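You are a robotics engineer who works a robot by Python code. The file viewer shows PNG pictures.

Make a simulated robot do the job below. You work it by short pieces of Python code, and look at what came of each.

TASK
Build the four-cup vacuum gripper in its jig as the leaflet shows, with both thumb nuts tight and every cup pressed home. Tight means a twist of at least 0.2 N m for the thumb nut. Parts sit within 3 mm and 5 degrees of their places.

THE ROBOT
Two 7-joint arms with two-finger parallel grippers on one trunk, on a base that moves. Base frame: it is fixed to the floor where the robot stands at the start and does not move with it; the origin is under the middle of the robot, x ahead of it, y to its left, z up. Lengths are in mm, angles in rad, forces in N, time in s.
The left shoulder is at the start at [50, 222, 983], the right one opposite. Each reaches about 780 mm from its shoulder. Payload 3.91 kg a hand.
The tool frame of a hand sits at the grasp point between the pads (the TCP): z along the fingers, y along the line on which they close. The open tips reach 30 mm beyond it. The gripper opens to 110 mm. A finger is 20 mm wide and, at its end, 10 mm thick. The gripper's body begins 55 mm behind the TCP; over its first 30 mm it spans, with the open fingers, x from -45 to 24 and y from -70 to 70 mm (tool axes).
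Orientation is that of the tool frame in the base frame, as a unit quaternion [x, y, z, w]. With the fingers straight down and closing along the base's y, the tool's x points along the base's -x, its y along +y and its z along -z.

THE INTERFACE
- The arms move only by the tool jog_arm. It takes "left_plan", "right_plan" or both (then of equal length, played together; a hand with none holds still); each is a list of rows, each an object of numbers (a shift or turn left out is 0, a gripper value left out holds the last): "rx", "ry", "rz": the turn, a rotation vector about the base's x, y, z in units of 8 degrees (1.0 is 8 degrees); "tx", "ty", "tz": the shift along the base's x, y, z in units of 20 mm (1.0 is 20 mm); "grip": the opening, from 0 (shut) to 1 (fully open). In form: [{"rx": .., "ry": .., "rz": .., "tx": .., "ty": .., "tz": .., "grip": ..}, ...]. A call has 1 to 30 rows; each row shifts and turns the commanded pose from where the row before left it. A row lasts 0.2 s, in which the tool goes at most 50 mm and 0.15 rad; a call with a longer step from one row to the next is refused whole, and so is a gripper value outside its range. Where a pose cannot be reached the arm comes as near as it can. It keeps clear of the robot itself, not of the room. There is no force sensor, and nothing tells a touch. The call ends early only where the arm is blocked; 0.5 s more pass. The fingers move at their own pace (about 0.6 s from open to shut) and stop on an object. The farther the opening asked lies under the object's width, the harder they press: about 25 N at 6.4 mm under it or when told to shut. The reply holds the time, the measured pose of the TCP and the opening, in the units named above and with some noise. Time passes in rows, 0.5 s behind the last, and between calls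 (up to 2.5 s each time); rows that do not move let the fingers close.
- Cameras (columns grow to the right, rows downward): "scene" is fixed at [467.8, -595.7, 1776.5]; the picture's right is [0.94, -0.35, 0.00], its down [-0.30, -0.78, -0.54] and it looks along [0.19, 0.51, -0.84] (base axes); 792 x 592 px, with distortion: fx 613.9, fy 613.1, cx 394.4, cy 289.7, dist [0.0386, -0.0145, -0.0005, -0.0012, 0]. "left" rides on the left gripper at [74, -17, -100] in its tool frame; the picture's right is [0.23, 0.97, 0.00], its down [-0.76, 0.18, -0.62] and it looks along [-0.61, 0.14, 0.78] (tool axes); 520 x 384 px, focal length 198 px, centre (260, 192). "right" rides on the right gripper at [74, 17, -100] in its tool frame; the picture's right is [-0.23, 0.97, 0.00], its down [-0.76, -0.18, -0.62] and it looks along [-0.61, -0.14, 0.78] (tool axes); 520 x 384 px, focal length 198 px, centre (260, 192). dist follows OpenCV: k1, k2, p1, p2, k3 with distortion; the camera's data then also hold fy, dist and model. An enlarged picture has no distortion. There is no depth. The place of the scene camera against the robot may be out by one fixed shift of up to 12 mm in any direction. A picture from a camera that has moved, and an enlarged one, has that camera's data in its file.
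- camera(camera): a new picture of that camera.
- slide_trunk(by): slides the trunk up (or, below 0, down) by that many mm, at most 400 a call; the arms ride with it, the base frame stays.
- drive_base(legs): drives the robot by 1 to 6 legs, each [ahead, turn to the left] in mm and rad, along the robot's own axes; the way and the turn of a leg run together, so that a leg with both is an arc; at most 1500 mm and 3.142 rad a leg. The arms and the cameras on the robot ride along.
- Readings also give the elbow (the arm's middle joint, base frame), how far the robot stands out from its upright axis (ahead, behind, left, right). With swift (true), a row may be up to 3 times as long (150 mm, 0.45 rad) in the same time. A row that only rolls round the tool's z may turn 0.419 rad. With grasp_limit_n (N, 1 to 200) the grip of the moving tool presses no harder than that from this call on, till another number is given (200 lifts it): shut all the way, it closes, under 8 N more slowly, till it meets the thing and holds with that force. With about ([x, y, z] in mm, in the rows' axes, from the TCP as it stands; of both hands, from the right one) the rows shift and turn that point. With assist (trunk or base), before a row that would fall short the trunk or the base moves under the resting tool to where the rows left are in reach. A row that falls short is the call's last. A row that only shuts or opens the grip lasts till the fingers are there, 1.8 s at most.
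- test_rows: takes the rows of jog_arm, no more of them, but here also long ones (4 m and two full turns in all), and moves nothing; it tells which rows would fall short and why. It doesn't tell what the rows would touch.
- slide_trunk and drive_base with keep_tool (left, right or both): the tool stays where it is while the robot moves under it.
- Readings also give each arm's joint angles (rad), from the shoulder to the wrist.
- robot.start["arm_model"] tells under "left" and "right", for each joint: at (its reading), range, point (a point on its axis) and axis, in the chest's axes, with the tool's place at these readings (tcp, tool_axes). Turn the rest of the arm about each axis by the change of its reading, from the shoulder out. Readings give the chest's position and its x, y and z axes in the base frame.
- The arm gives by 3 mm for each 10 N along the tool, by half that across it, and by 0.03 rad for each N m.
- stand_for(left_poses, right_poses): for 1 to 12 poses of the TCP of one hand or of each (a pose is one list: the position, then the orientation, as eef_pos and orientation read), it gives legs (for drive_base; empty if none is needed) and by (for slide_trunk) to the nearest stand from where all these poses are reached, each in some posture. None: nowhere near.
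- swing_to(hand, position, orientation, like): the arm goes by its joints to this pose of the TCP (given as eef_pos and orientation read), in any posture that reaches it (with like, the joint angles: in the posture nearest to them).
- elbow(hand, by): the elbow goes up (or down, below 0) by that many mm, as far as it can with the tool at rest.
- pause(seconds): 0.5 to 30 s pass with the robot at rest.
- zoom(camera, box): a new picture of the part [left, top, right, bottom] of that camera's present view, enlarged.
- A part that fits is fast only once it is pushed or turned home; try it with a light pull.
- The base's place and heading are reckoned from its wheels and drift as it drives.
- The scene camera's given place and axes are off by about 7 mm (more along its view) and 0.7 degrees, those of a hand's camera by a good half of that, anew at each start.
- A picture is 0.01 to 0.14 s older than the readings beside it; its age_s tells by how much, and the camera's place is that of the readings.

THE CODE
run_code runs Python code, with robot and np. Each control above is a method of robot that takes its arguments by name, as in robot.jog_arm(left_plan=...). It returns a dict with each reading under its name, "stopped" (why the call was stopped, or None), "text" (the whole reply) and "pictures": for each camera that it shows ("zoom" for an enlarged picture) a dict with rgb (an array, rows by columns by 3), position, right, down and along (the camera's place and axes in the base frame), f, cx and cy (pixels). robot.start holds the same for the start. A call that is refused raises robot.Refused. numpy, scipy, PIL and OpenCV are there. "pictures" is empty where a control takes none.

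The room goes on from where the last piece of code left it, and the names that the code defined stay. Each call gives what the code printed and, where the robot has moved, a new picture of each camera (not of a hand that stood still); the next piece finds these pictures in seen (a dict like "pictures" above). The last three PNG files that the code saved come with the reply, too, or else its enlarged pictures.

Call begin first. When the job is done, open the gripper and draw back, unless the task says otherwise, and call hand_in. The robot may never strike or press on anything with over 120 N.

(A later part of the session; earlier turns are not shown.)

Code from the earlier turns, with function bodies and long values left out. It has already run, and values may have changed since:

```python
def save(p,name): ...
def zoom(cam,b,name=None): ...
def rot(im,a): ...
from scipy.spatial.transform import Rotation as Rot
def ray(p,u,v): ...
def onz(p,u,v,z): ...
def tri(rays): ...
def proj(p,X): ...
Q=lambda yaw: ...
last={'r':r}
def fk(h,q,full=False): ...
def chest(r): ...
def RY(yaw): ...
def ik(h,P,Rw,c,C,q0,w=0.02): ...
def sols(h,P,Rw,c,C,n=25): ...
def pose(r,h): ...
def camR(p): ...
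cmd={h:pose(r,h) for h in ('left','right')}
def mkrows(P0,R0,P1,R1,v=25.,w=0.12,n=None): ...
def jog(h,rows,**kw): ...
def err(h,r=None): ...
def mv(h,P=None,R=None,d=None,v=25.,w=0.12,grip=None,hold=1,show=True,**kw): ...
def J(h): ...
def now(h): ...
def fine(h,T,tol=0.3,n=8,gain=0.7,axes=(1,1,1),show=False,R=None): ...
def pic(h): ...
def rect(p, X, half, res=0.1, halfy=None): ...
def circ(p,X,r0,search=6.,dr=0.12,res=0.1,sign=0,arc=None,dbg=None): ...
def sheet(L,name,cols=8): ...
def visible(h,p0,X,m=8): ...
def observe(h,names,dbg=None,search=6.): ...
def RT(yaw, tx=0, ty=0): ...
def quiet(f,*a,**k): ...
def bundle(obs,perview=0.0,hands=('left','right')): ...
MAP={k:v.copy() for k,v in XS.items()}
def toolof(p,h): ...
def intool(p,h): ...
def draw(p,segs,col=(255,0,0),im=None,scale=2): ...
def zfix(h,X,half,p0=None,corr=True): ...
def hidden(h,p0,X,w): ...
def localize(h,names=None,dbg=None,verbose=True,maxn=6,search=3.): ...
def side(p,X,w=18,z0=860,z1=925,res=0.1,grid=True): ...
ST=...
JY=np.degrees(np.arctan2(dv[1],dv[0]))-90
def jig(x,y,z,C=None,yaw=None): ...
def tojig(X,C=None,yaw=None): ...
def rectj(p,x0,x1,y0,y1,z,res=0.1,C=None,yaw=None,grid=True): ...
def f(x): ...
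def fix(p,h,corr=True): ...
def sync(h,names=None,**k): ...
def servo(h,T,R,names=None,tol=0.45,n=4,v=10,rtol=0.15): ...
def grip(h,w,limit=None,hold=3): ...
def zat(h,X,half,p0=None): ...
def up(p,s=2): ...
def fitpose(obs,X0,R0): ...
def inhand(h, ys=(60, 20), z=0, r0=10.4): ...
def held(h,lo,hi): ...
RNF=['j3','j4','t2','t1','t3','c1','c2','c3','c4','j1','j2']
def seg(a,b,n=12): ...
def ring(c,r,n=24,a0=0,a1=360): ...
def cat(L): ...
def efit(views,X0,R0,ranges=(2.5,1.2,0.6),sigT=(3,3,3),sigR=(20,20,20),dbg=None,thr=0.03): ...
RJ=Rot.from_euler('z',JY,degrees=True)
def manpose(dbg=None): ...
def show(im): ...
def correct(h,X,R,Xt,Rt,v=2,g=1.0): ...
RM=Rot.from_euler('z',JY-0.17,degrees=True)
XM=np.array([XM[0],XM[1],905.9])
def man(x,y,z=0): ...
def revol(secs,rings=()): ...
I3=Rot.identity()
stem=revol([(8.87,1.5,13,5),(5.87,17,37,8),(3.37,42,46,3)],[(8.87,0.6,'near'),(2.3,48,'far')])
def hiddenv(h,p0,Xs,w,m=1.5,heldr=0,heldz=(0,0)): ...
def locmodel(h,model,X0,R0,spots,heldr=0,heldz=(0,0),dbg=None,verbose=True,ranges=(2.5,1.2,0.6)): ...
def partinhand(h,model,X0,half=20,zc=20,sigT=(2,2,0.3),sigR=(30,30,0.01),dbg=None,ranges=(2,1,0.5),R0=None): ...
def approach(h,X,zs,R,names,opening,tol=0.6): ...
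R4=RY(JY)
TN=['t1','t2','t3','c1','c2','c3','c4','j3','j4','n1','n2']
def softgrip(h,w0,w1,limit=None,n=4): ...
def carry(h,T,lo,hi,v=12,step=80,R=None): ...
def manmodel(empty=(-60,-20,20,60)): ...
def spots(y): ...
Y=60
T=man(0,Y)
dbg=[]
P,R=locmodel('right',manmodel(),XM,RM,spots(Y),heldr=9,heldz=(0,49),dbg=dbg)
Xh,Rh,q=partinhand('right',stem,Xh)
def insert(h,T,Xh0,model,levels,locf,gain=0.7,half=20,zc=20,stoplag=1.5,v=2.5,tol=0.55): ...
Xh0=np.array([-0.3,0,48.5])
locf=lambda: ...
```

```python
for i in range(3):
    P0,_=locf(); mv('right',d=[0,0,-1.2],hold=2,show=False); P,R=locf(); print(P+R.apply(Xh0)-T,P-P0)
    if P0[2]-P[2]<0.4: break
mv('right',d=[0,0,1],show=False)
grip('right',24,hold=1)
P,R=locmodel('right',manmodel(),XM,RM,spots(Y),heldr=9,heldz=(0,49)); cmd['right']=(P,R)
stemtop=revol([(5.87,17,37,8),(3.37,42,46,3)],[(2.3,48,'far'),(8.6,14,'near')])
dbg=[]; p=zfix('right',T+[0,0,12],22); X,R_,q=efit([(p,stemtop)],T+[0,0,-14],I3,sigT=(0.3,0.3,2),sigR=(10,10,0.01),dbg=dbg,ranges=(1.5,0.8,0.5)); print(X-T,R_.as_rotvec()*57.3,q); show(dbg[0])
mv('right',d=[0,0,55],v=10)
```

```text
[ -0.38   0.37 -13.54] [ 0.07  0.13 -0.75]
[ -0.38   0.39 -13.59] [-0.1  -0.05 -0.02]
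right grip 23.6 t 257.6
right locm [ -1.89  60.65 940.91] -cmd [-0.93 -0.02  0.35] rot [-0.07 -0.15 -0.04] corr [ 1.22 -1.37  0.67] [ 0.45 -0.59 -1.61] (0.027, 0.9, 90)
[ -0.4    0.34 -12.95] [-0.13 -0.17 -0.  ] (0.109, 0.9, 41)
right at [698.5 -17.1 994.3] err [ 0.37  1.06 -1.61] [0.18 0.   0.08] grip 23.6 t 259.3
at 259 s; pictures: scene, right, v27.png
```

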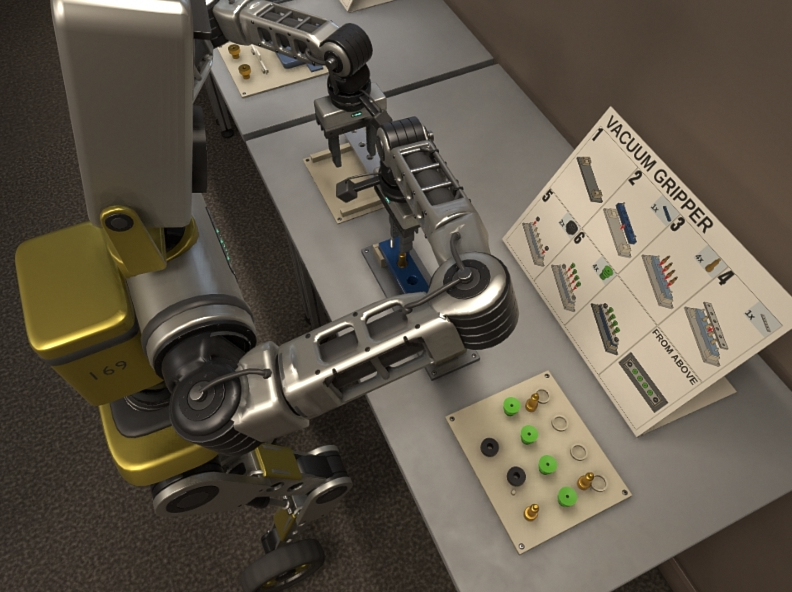

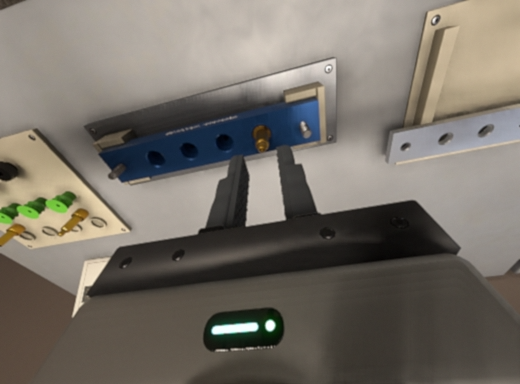

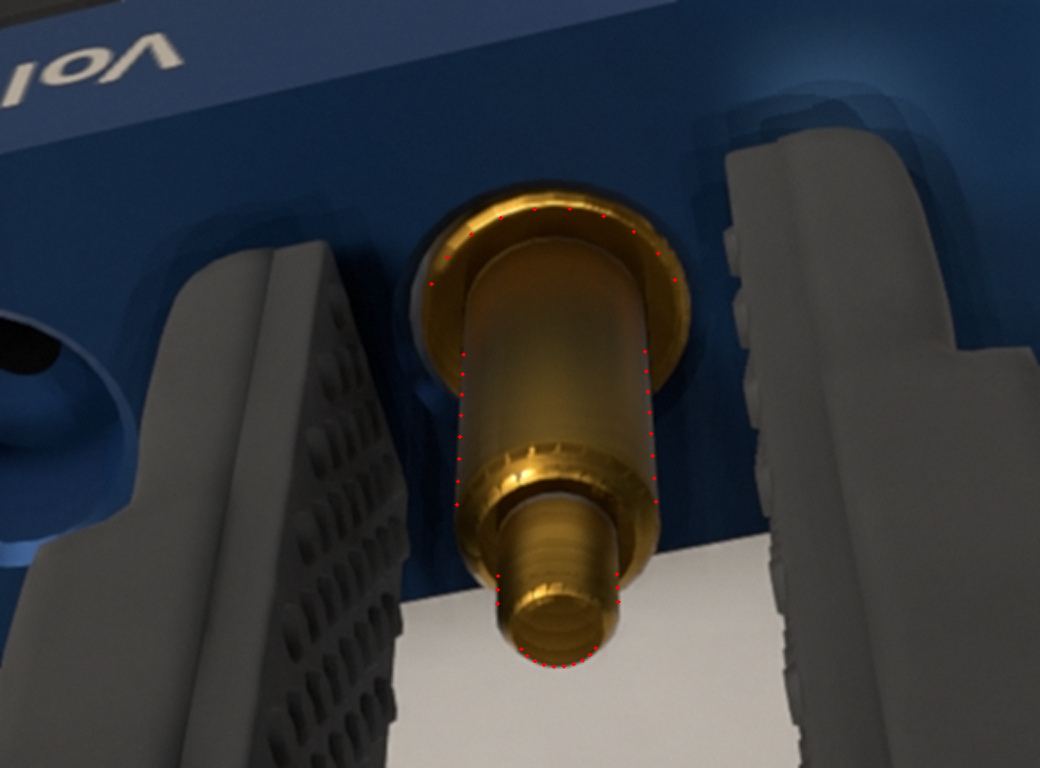

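```python
def pickstem(n):
    mv('right',[cmd['right'][0][0],cmd['right'][0][1],1000],v=15,show=False,hold=0)
    mv('right',[ST[n][0],ST[n][1],1000],R4,v=30,show=False,hold=0)
    P,R=approach('right',ST[n],[975,950,930,916.5],R4,TN,26)
    softgrip('right',20,8); held('right',10,13)
    P,R,_=localize('right',TN,verbose=False); Xe=R.inv().apply(ST[n]-P)
    mv('right',d=[0,0,8],v=3,show=False); mv('right',d=[0,0,76],v=12,show=False); held('right',10,13); dbg=[]
    Xh,Rh,q=partinhand('right',stem,Xe,dbg=dbg); print('expected',Xe,'fit',Xh,Rh.apply([0,0,1]),q)
    return np.array([Xh[0],Xh[1],Xe[2]]),dbg[0]
def putstem(Y,Xh0,empty):
    T=man(0,Y); mm=manmodel(empty)
    locf=lambda: locmodel('right',mm,XM,RM,spots(Y),heldr=9,heldz=(0,49),verbose=False)
    carry('right',[T[0],T[1],1000],10,13,R=R4)
    mv('right',[T[0],T[1],962],v=8,hold=2,show=False); cmd['right']=locf()
    Xh,Rh,q=partinhand('right',stem,Xh0); print('inhand',Xh,Rh.apply([0,0,1]),q)
    assert np.abs(Xh-Xh0).max()<1.0
    Xh=np.array([(Xh[0]+Xh0[0])/2,(Xh[1]+Xh0[1])/2,Xh0[2]])
    P,R=cmd['right']; e=P+R.apply(Xh)-T
    for k,z in enumerate([2,-1.5,-5,-9,-12.3]):
        for rep in range(5 if k==0 else 1):
            g=0.7 if k<2 else 0.5
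            mv('right',d=[-g*e[0],-g*e[1],z-e[2]],v=2.5,hold=2,show=False); P,R=locf(); e=P+R.apply(Xh)-T; print(' level',z,e)
            if np.hypot(e[0],e[1])<0.6: break
        if e[2]-z>1.5: raise RuntimeError('held up')
    for i in range(4):
        P0=P; mv('right',d=[0,0,-1.2],hold=2,show=False); P,R=locf(); print(' seat',P+R.apply(Xh)-T)
        if P0[2]-P[2]<0.4 and (P+R.apply(Xh)-T)[2]<-12.8: break
    mv('right',d=[0,0,1],show=False); grip('right',24,hold=1); cmd['right']=locf()
    dbg=[]; p=zfix('right',T+[0,0,12],22); X,R_,q=efit([(p,stemtop)],T+[0,0,-13.5],I3,sigT=(0.3,0.3,2),sigR=(10,10,0.01),dbg=dbg,ranges=(1.5,0.8,0.5)); print('stands at',X-T,R_.as_rotvec()*57.3,q)
    mv('right',d=[0,0,58],v=10,show=False); return dbg[0]
Xh0,a_=pickstem('s4'); b_=putstem(20,Xh0,(-60,-20,20)); show(np.hstack([a_,b_]))
```

```text
right approach [ 716.27 -468.98  916.72] err [0.09 0.41 0.22] [ 0.13 -0.02 -0.05]
right grip 10.9
expected [ 0.2  -0.56 49.02] fit [ 0.07 -0.03 48.87] [-0.01  0.   -1.  ] (0.058, 0.97, 39)
inhand [ 0.46  0.   48.88] [-0.01 -0.   -1.  ] (0.053, 0.95, 38)
 level 2 [ 0.05 -0.32  3.07]
 level -1.5 [ 0.17  0.52 -2.32]
 level -5 [-0.3   0.04 -6.13]
 level -9 [-0.1   0.12 -6.92]
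Traceback (most recent call last):
  File "code47", line 32, in <module>
    Xh0,a_=pickstem('s4'); b_=putstem(20,Xh0,(-60,-20,20)); show(np.hstack([a_,b_]))
                              ~~~~~~~^^^^^^^^^^^^^^^^^^^^^
  File "code47", line 25, in putstem
    if e[2]-z>1.5: raise RuntimeError('held up')
                   ^^^^^^^^^^^^^^^^^^^^^^^^^^^^^
RuntimeError: held up
at 289 s; pictures: scene, right, 1276_zoom.png, 1280_zoom.png, 1281_zoom.png
```

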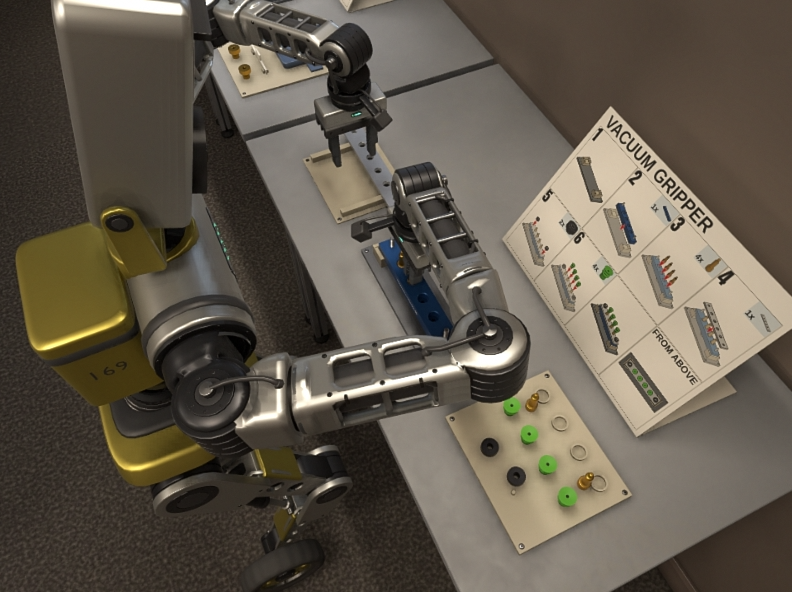

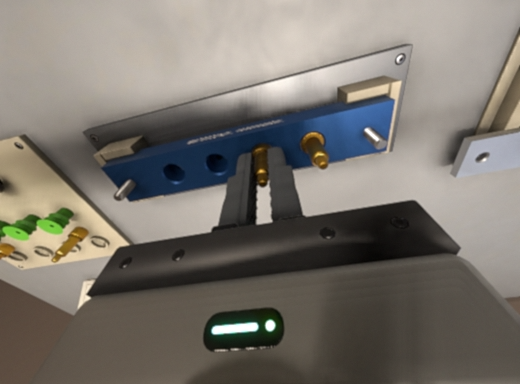

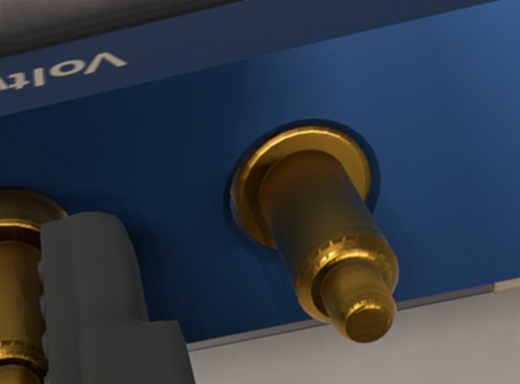

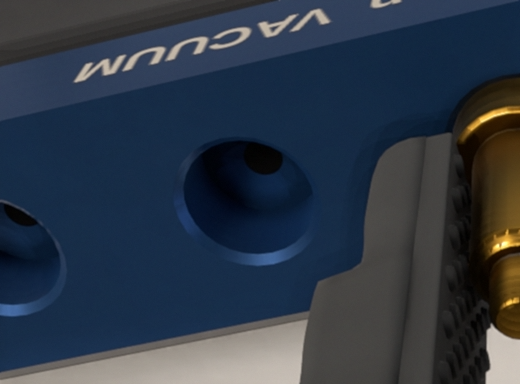

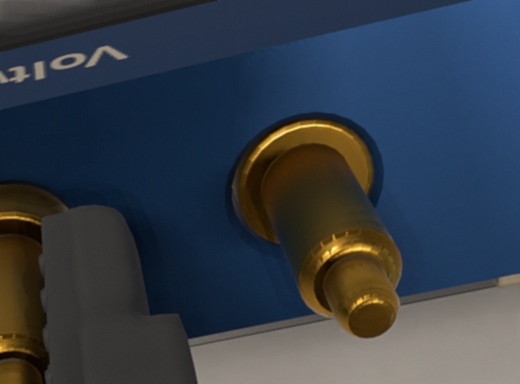

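```python
Y=20;T=man(0,Y); mm=manmodel((-60,-20,20)); locf=lambda: locmodel('right',mm,XM,RM,spots(Y),heldr=9,heldz=(0,49),verbose=False)
Xh=np.array([0.25,0,49.0])
def seat(T,Xh,locf,zt,step=2.0,n=8,g=0.4):
    P,R=locf(); e=P+R.apply(Xh)-T; stall=0
    for i in range(n):
        dz=-step if e[2]-zt>step else -1.2
        mv('right',d=[-g*e[0],-g*e[1],dz],v=2.5,hold=2,show=False); P,R=locf(); e0=e; e=P+R.apply(Xh)-T
        print(' seat',e,'lag',round(P[2]-cmd['right'][0][2],2))
        stall=stall+1 if e0[2]-e[2]<0.35 else 0
        if (stall and e[2]<zt+0.7) or stall>=2: break
    return e
e=seat(T,Xh,locf,-13.6)
```

```text
seat [  0.02  -0.11 -10.06] lag 0.04
 seat [ -0.01   0.18 -12.02] lag 0.08
 seat [ -0.25  -0.13 -13.29] lag 0.0
 seat [ -0.16  -0.36 -13.95] lag 0.55
 seat [ -0.15  -0.42 -13.99] lag 1.71
at 293 s; pictures: scene, right, 1306_zoom.png, 1310_zoom.png, 1311_zoom.png
```

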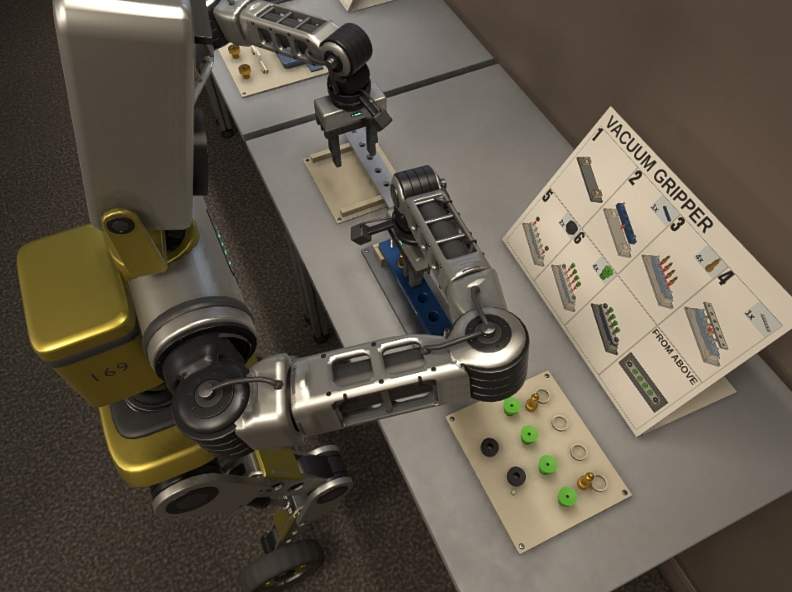

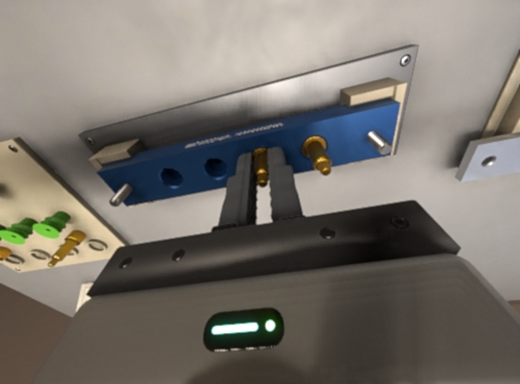

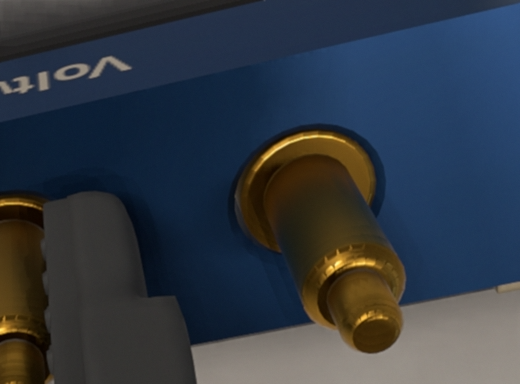

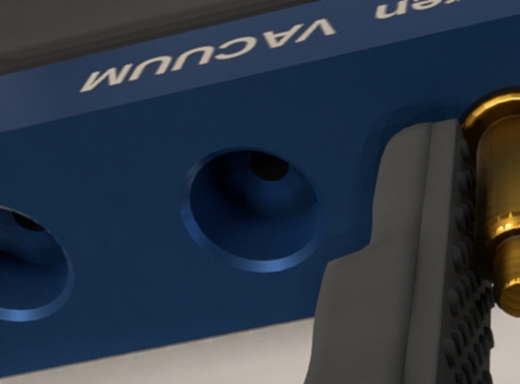

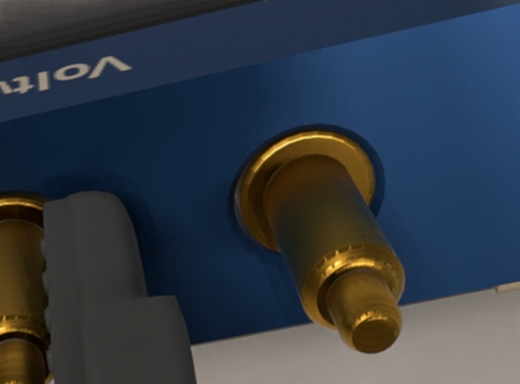

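```python
def letgo(T,locf):
    mv('right',d=[0,0,1.2],show=False); grip('right',24,hold=1); cmd['right']=locf()
    dbg=[]; p=zfix('right',T+[0,0,12],22); X,R_,q=efit([(p,stemtop)],T+[0,0,-13.5],I3,sigT=(0.3,0.3,2),sigR=(10,10,0.01),dbg=dbg,ranges=(1.5,0.8,0.5)); print('stands at',X-T,R_.as_rotvec()*57.3,q)
    mv('right',d=[0,0,58],v=10,show=False); return dbg[0]
c_=letgo(T,locf)
def putstem(Y,Xh0,empty):
    T=man(0,Y); mm=manmodel(empty)
    locf=lambda: locmodel('right',mm,XM,RM,spots(Y),heldr=9,heldz=(0,49),verbose=False)
    carry('right',[T[0],T[1],1000],10,13,R=R4)
    mv('right',[T[0],T[1],962],v=8,hold=2,show=False); cmd['right']=locf()
    Xh,Rh,q=partinhand('right',stem,Xh0); print('inhand',Xh,Rh.apply([0,0,1]),q)
    assert np.abs(Xh-Xh0).max()<1.0
    Xh=np.array([(Xh[0]+Xh0[0])/2,(Xh[1]+Xh0[1])/2,Xh0[2]])
    P,R=cmd['right']; e=P+R.apply(Xh)-T
    for k,z in enumerate([2,-2,-6]):
        for rep in range(5 if k==0 else 1):
            g=0.7 if k<2 else 0.5
            mv('right',d=[-g*e[0],-g*e[1],z-e[2]],v=2.5,hold=2,show=False); P,R=locf(); e=P+R.apply(Xh)-T; print(' level',z,e)
            if np.hypot(e[0],e[1])<0.6: break
        if e[2]-z>2.2: raise RuntimeError('held up')
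    e=seat(T,Xh,locf,-13.8)
    assert e[2]<-13
    return letgo(T,locf)
Xh0,a_=pickstem('s2'); b_=putstem(-20,Xh0,(-60,-20)); show(np.hstack([c_,b_]))
```

```text
right grip 23.9 t 294.2
stands at [ -0.28  -0.22 -12.71] [ 0.21 -0.5   0.  ] (0.066, 0.82, 40)
right approach [ 795.21 -324.85  916.19] err [-0.13  0.36 -0.31] [-0.31 -0.2   0.08]
right grip 10.5
expected [-0.16  0.16 48.15] fit [-0.19  0.01 48.06] [-0. -0. -1.] (0.055, 0.86, 37)
inhand [ 0.28 -0.07 48.07] [-0.01  0.   -1.  ] (0.051, 0.95, 39)
 level 2 [ 1.15 -0.17  1.87]
 level 2 [ 0.32 -0.37  2.57]
 level -2 [ 0.08 -0.22 -2.48]
 level -6 [-0.75 -0.03 -5.32]
 seat [-0.76  0.01 -7.68] lag 0.28
 seat [-0.02 -0.23 -9.2 ] lag 0.77
 seat [ -0.06  -2.06 -11.5 ] lag 0.46
 seat [ -0.56   0.64 -12.89] lag 1.07
 seat [ -0.48   0.57 -13.27] lag 1.89
 seat [ -0.2   -1.41 -13.68] lag 2.69
 seat [ -0.12  -1.41 -13.78] lag 3.78
right grip 23.7 t 325.9
stands at [ -0.45   0.54 -12.49] [-0.23 -0.13 -0.  ] (0.101, 0.88, 41)
at 328 s; pictures: scene, right, v28.png
```

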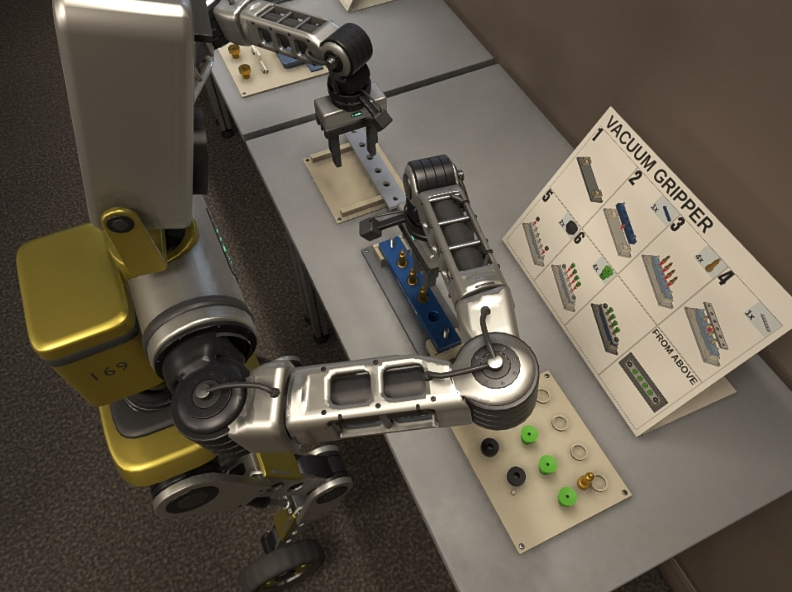

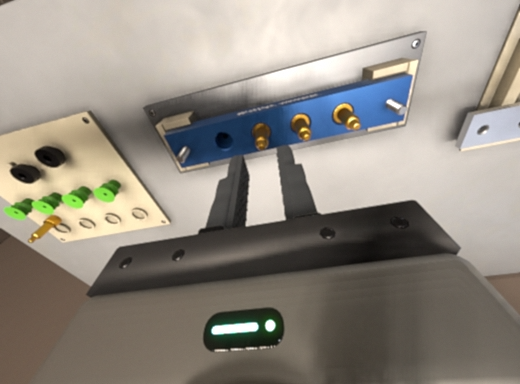

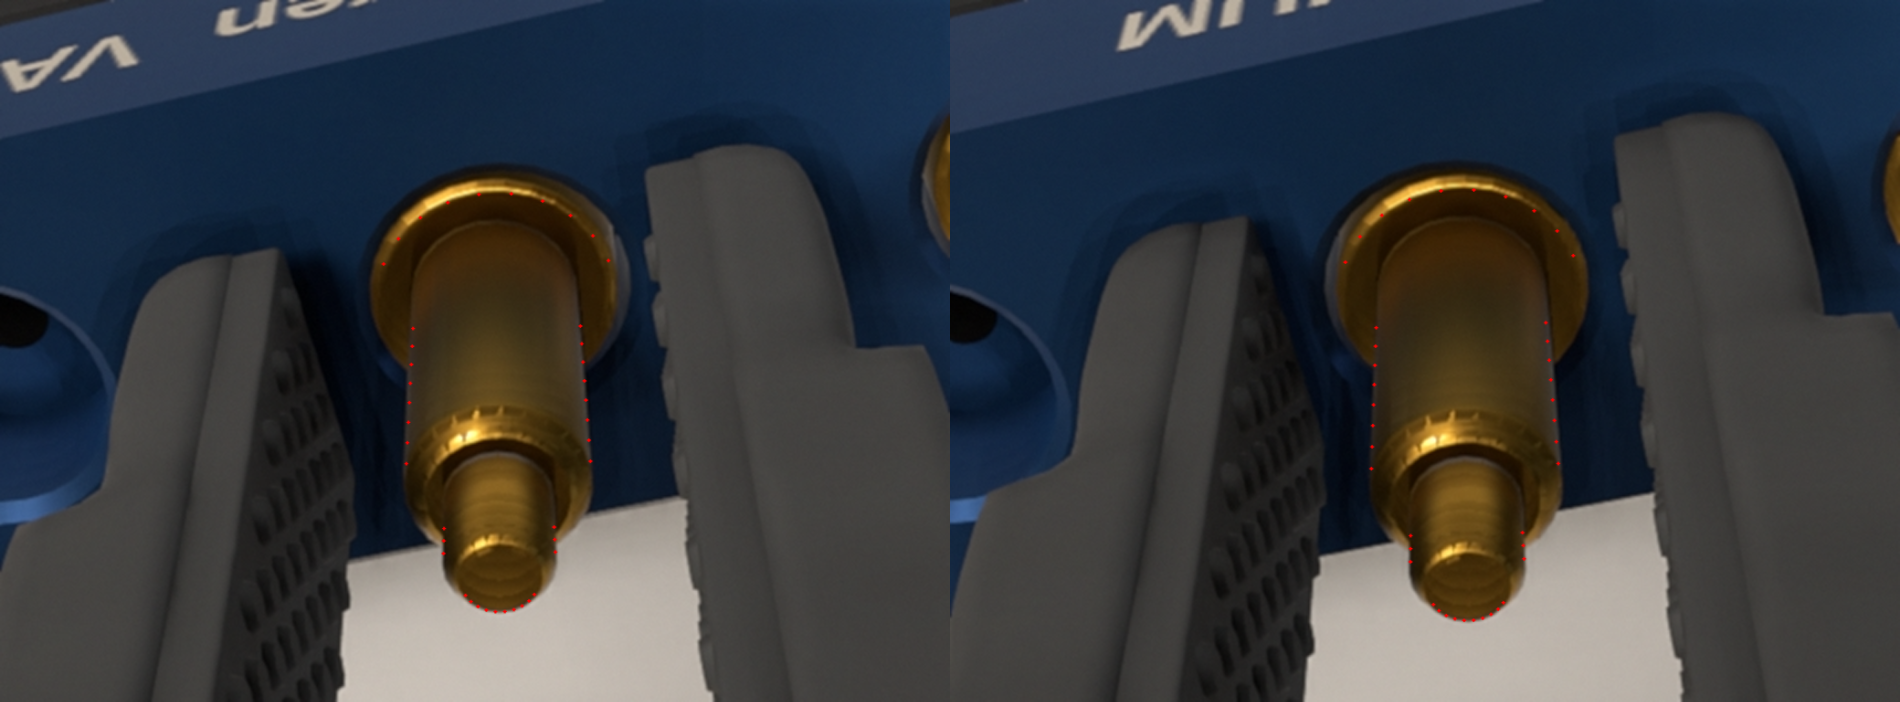

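```python
Xh0,a_=pickstem('s3'); b_=putstem(-60,Xh0,(-60,))
mv('right',[620,-400,1020],R4,v=30)
p=zfix('scene',man(0,0,15),(25,80,25)); show(p)
```

```text
right approach [ 808.78 -458.59  916.66] err [-0.17 -0.    0.16] [ 0.01 -0.35  0.02]
right grip 10.9
expected [ 0.21  0.03 48.38] fit [ 0.03 -0.04 48.3 ] [-0.01  0.   -1.  ] (0.058, 0.9, 40)
inhand [ 0.52  0.02 48.29] [-0.02  0.   -1.  ] (0.049, 0.95, 38)
 level 2 [ 0.86 -0.32  3.02]
 level 2 [ 0.88 -0.37  1.85]
 level 2 [0.34 0.83 1.63]
 level 2 [-0.1  -0.08  2.48]
 level -2 [ 0.13 -0.21 -1.68]
 level -6 [ 0.06 -0.16 -6.51]
 seat [ 0.05 -0.15 -8.87] lag 0.43
 seat [  0.05  -0.09 -10.3 ] lag 1.0
 seat [  0.1   -0.12 -12.7 ] lag 0.6
 seat [  0.11  -0.06 -13.27] lag 1.24
 seat [  0.14  -0.13 -13.46] lag 2.25
right grip 23.5 t 359.9
stands at [ -0.25   0.12 -11.73] [-0.12 -0.55  0.  ] (0.081, 0.93, 42)
right at [ 623.2 -399.8 1020.3] err [3.2 0.2 0.3] [ 0.23 -0.11 -0.02] grip 23.5 t 364.1
at 364 s; pictures: scene, right, v29.png
```

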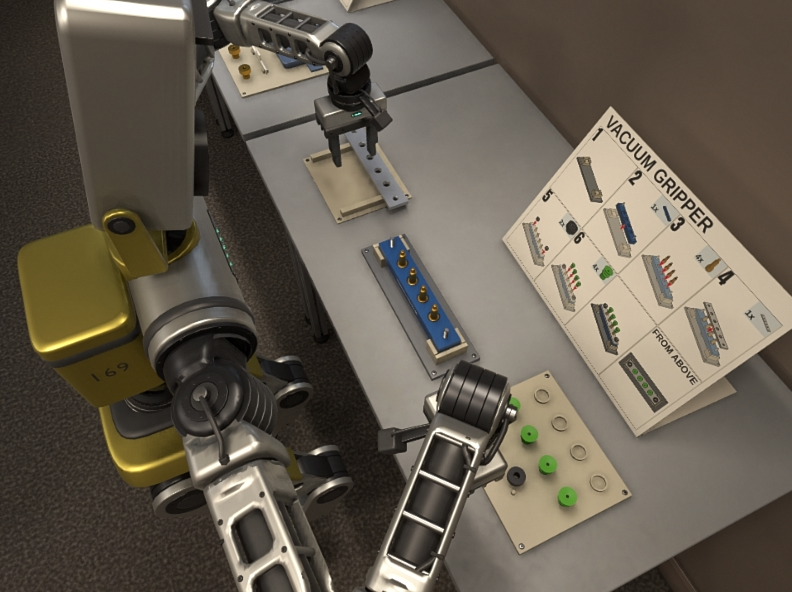

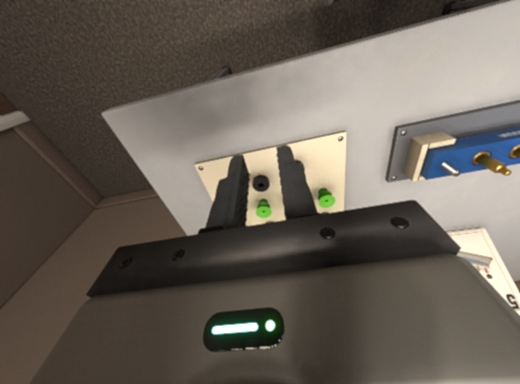

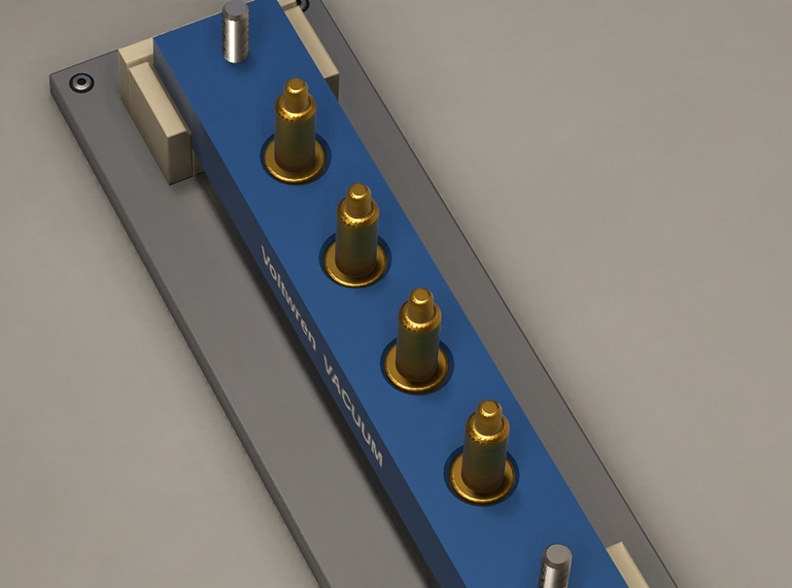

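```python
mv('right',jig(-55,-10,1000),R4,v=30,grip=110)
mv('right',jig(-50,-10,975),RT(JY,0,-22),v=15)
sync('right',['j1','j2','j3','j4'])
SP={}; L=[]; vs={y:[zfix('right',man(0,y,14),22)] for y in (-60,-20,20,60)}
for y in (60,20,-20,-60): L.append(side(vs[y][0],man(0,y),w=14,z0=895,z1=948))
for y in (102,-102): L.append(side(zfix('right',man(0,y,10),20),man(0,y),w=14,z0=895,z1=948))
show(np.hstack(L))
mv('right',jig(0,-215,1000),R4,v=30); sync('right',RNF)
```

```text
right at [ 649.6  -90.9 1002.3] err [-0.37  1.38  2.3 ] [ 0.12 -0.11 -0.02] grip 109.6 t 366.8
right at [655.  -90.4 977.2] err [0.04 1.54 2.2 ] [ 0.41 -0.25  0.01] grip 109.6 t 367.9
right loc [655.22 -90.18 977.12] -cmd [0.26 1.76 2.12] rot [ 0.38 -0.28  0.04] | read-cmd [0.04 1.54 2.2 ] | corr [-0.84 -0.4   0.18 -0.78  0.24  0.51] ['j1', 'j3'] res 0.01
right at [ 717.5 -294.7  998.6] err [-1.36 -1.66 -1.4 ] [-0.13  0.34 -0.02] grip 109.6 t 370.0
right loc [ 717.88 -293.73  998.17] -cmd [-0.98 -0.69 -1.83] rot [-0.14  0.22  0.14] | read-cmd [-1.36 -1.66 -1.4 ] | corr [ 0.99 -0.96  0.05  0.67 -1.56 -0.56] ['t2', 'j3', 'c1', 'c2', 't1', 'c4'] res 0.03
at 370 s; pictures: scene, right, v30.png
```

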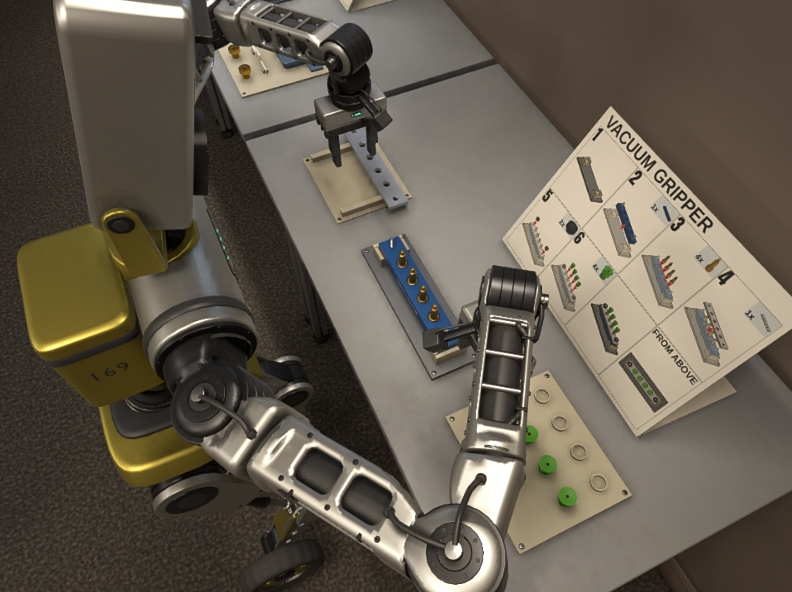

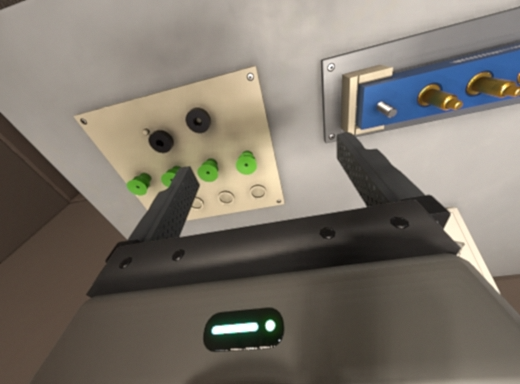

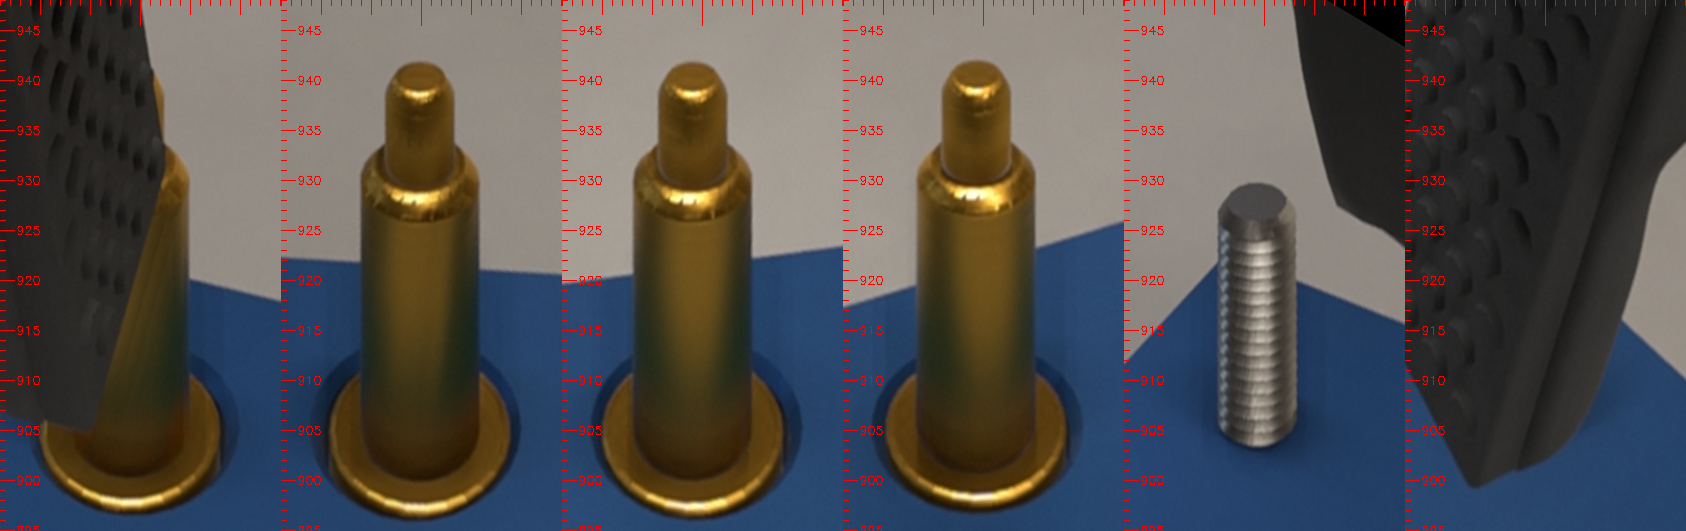

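```python
def refitman(extra=()):
    global XM,RM
    m=manmodel(())
    v=[(zfix('scene',jig(0,-60,905),(25,65,10)),m),(zfix('scene',jig(0,70,905),(25,60,10)),m)]+[(p,m) for p in extra]
    X,R,q=efit(v,XM,RM,sigT=(1,1,0.02),sigR=(0.01,0.01,5),ranges=(1.5,0.8,0.5)); XM,RM=X,R
    print('manifold',tojig(XM),(RJ.inv()*RM).as_euler('xyz',degrees=True),q)
refitman([zfix('right',jig(0,-95,905),30)])
for n in ('m1','m2','m3','m4'): MAP.pop(n,None)
PC=(MAP['p3']+MAP['p4'])/2; PY=3.995; print(PC)
LN=['p1','p2','p3','p4','p5','p6','r1','r3','j1','j2']
mv('left',[PC[0],PC[1],1000],RY(90+PY),v=25,grip=58); sync('left',LN)
P,R=approach('left',PC,[960,925,904.5],RY(90+PY),LN,58)
```

```text
manifold [ -0.52   0.37 905.89] [-0.    0.    0.01] (0.066, 0.97, 219)
[741.87 244.59 885.99]
left at [741.5 245.1 999.8] err [-0.37  0.51 -0.2 ] [ 0.08  0.08 -0.35] grip 57.8 t 371.5
left loc [ 739.85  244.83 1000.33] -cmd [-2.02  0.23  0.33] rot [-0.    0.21 -0.27] | read-cmd [-0.37  0.51 -0.2 ] | corr [ 0.53  0.09 -1.54  0.39 -1.08  1.25] ['r1', 'p5', 'p4', 'p3', 'r3', 'p1'] res 0.03
left approach [741.39 244.34 903.92] err [-0.48 -0.26 -0.58] [-0.08 -0.09 -0.24]
at 375 s; pictures: scene, left, 1633_zoom.png, 1634_zoom.png, 1635_zoom.png
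```

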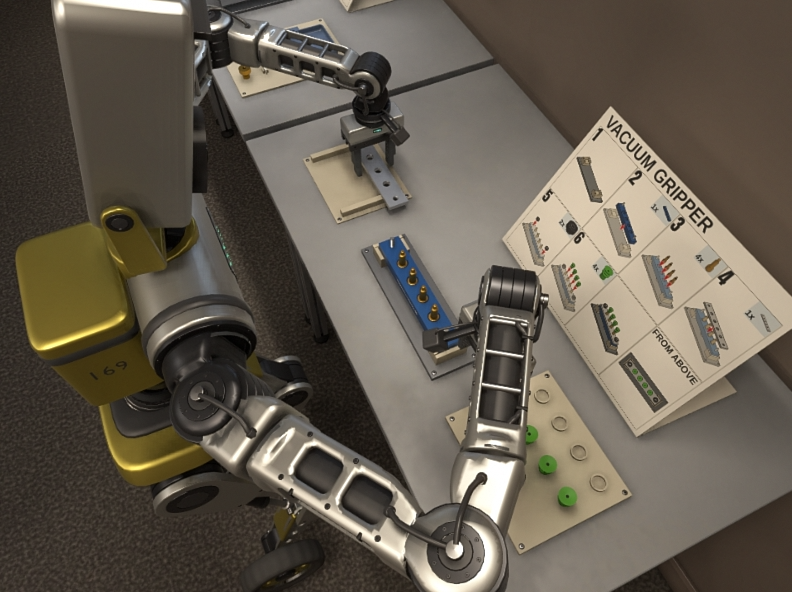

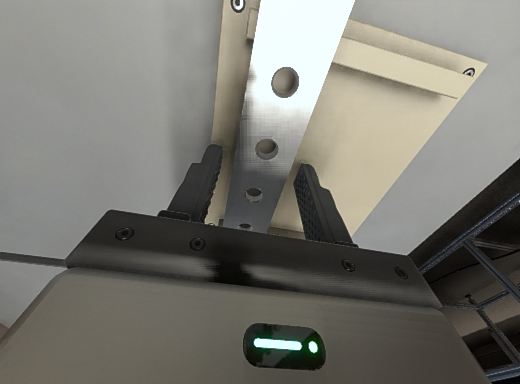

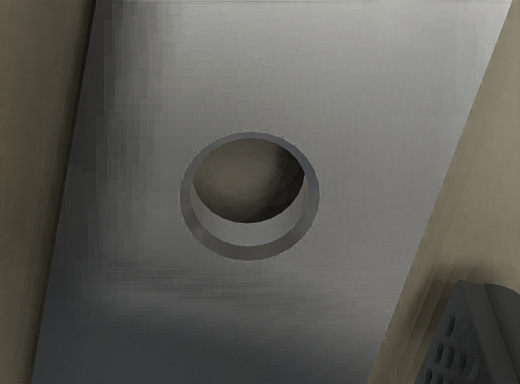

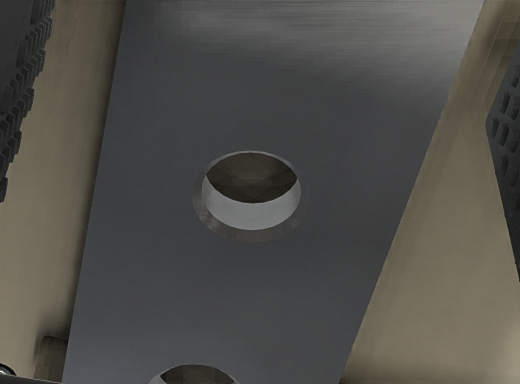

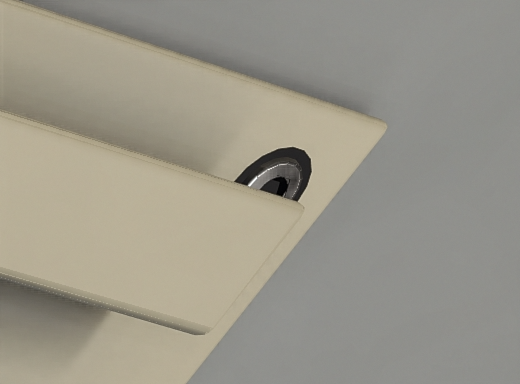

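```python
mv('left',d=[0.4,0.2,-2],v=2,hold=2); P,R,_=sync('left',LN)
zt=P[2]-886
softgrip('left',50,36)
print(inhand('left',z=zt,r0=7.5).ravel())
mv('left',d=[0,0,4],v=2); print(inhand('left',z=zt,r0=7.5).ravel())
for k in range(2):
    mv('left',d=[0,-20,0],v=10,show=False); mv('left',d=[0,20,0],v=10,show=False); last['r']=robot.pause(seconds=3)
    print(last['r']['left_grip_width'],inhand('left',z=zt,r0=7.5).ravel())
show(zfix('scene',PC,(25,125,10)))
```

```text
left at [743.7 244.5 901.8] err [ 1.91 -0.04 -0.12] [-0.08 -0.08  0.05] grip 57.8 t 375.8
left loc [742.52 244.76 902.19] -cmd [0.73 0.22 0.27] rot [-0.11 -0.05  0.01] | read-cmd [ 1.91 -0.04 -0.12] | corr [ 0.65  1.56 -0.21  0.68 -1.1   1.  ] ['p5', 'p4', 'r3'] res 0.03
left grip 39.6
[59.82 -0.38  7.63  0.02 19.86 -0.27  7.65  0.02]
left at [743.6 244.6 906.7] err [ 1.08 -0.16  0.51] [ 0.35 -0.02  0.04] grip 39.6 t 378.8
[59.82 -0.38  7.63  0.02 19.86 -0.27  7.65  0.02]
39.6 [59.82 -0.37  7.63  0.02 19.86 -0.27  7.65  0.02]
39.6 [59.82 -0.37  7.63  0.02 19.87 -0.26  7.65  0.02]
at 388 s; pictures: scene, left, v31.png
```

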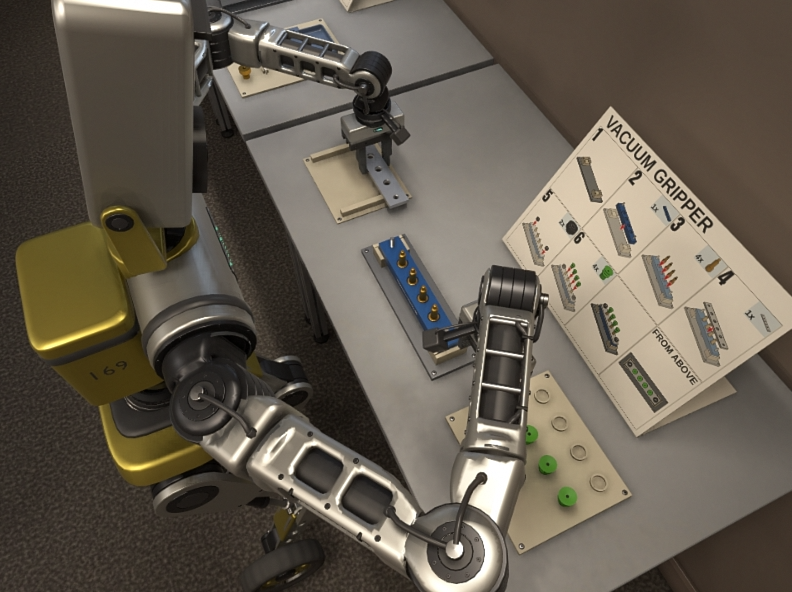

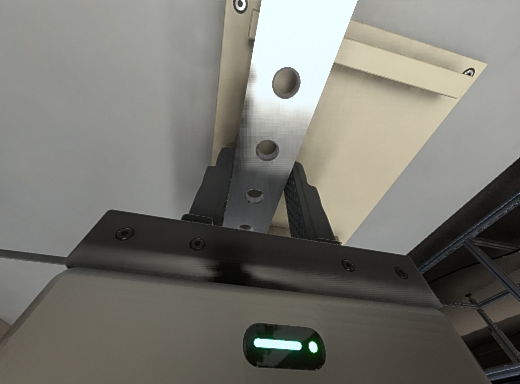

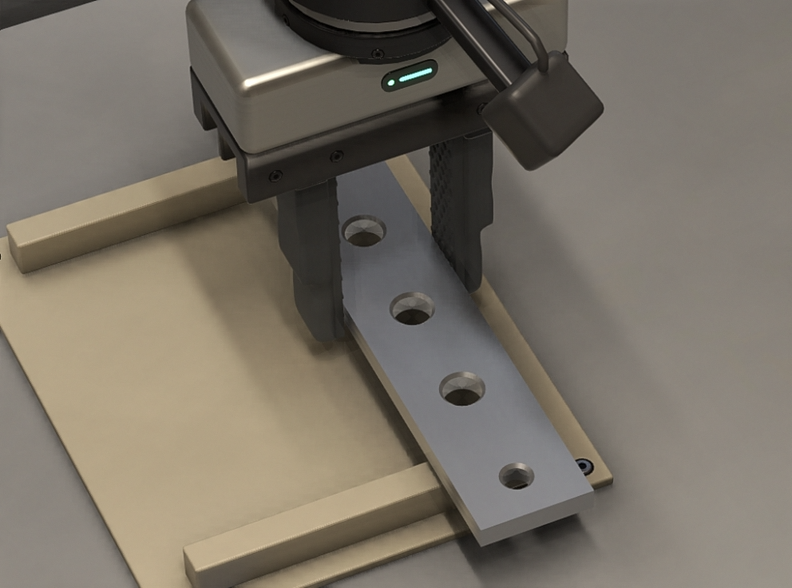

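```python
for n in ('p1','p2','p3','p4','p5','p6'): MAP.pop(n,None)
mv('right',jig(0,-228,1000),R4,grip=20,hold=3)
mv('left',[PC[0],PC[1],980],v=8); held('left',38.5,41)
RL=RM*RY(90)
carry('left',[XM[0],XM[1],980],38.5,41,v=7,step=42,R=RL)
print(inhand('left',z=zt,r0=7.5).ravel())
mv('left',[XM[0],XM[1],970],v=4)
pend=cat([seg((-20,-118,0),(20,-118,0),16),seg((20,-118,0),(20,-45,0),16),seg((-20,-118,0),(-20,-45,0),16),seg((-20,-118,-8),(20,-118,-8),12),seg((-20,-118,-8),(-20,-45,-8),16),ring((0,-102,0),5.7)])
pfar=cat([seg((-20,118,0),(-20,95,0),8),seg((-20,118,-8),(-20,95,-8),8),seg((-20,118,0),(-20,118,-8),4),seg((-20,118,0),(20,118,0),12)])
def platepose(dbg=None):
    sync('right',RNF,verbose=False)
    Pl,Rl=toolof(fix(pic('left'),'left',False),'left'); R0=Rl*RY(90).inv(); X0=Pl+Rl.apply([-0.15,-0.2,zt])
    v=[(zfix('right',X0+R0.apply([0,-90,-4]),(26,34,8)),pend),(zfix('scene',X0+R0.apply([0,-90,-4]),40),pend),(zfix('scene',X0+R0.apply([0,100,-4]),30),pfar)]
    X,R,q=efit(v,X0,R0,sigT=(1.5,1.5,1.5),sigR=(1.5,1.5,1.5),dbg=dbg)
    print('plate vs manifold',RM.inv().apply(X-XM),'rot',(RM.inv()*R).as_euler('xyz',degrees=True),q,'| by tool',RM.inv().apply(X0-XM),(RM.inv()*R0).as_euler('xyz',degrees=True))
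    return X,R
dbg=[];X,R=platepose(dbg); show(np.hstack(dbg[:2])); show(dbg[2])
```

```text
right at [ 721.2 -306.4  999.6] err [ 1.45 -0.39 -0.4 ] [ 0.11  0.23 -0.25] grip 20.0 t 389.3
left at [742.8 245.1 979.9] err [ 0.93  0.51 -0.1 ] [ 0.35 -0.02  0.04] grip 39.6 t 391.8
[59.82 -0.36  7.64  0.02 19.93 -0.21  6.79  0.11]
left at [705.1 -77.8 968.8] err [ 1.48  0.41 -1.2 ] [ 0.17 -0.16 -0.12] grip 39.6 t 406.0
plate vs manifold [ 0.23  1.43 47.29] rot [-0.03 -0.06 -0.16] (0.078, 0.92, 201) | by tool [ 0.68  0.19 48.28] [ 0.09 -0.14 -0.25]
at 406 s; pictures: scene, right, left, v32.png, v33.png
```

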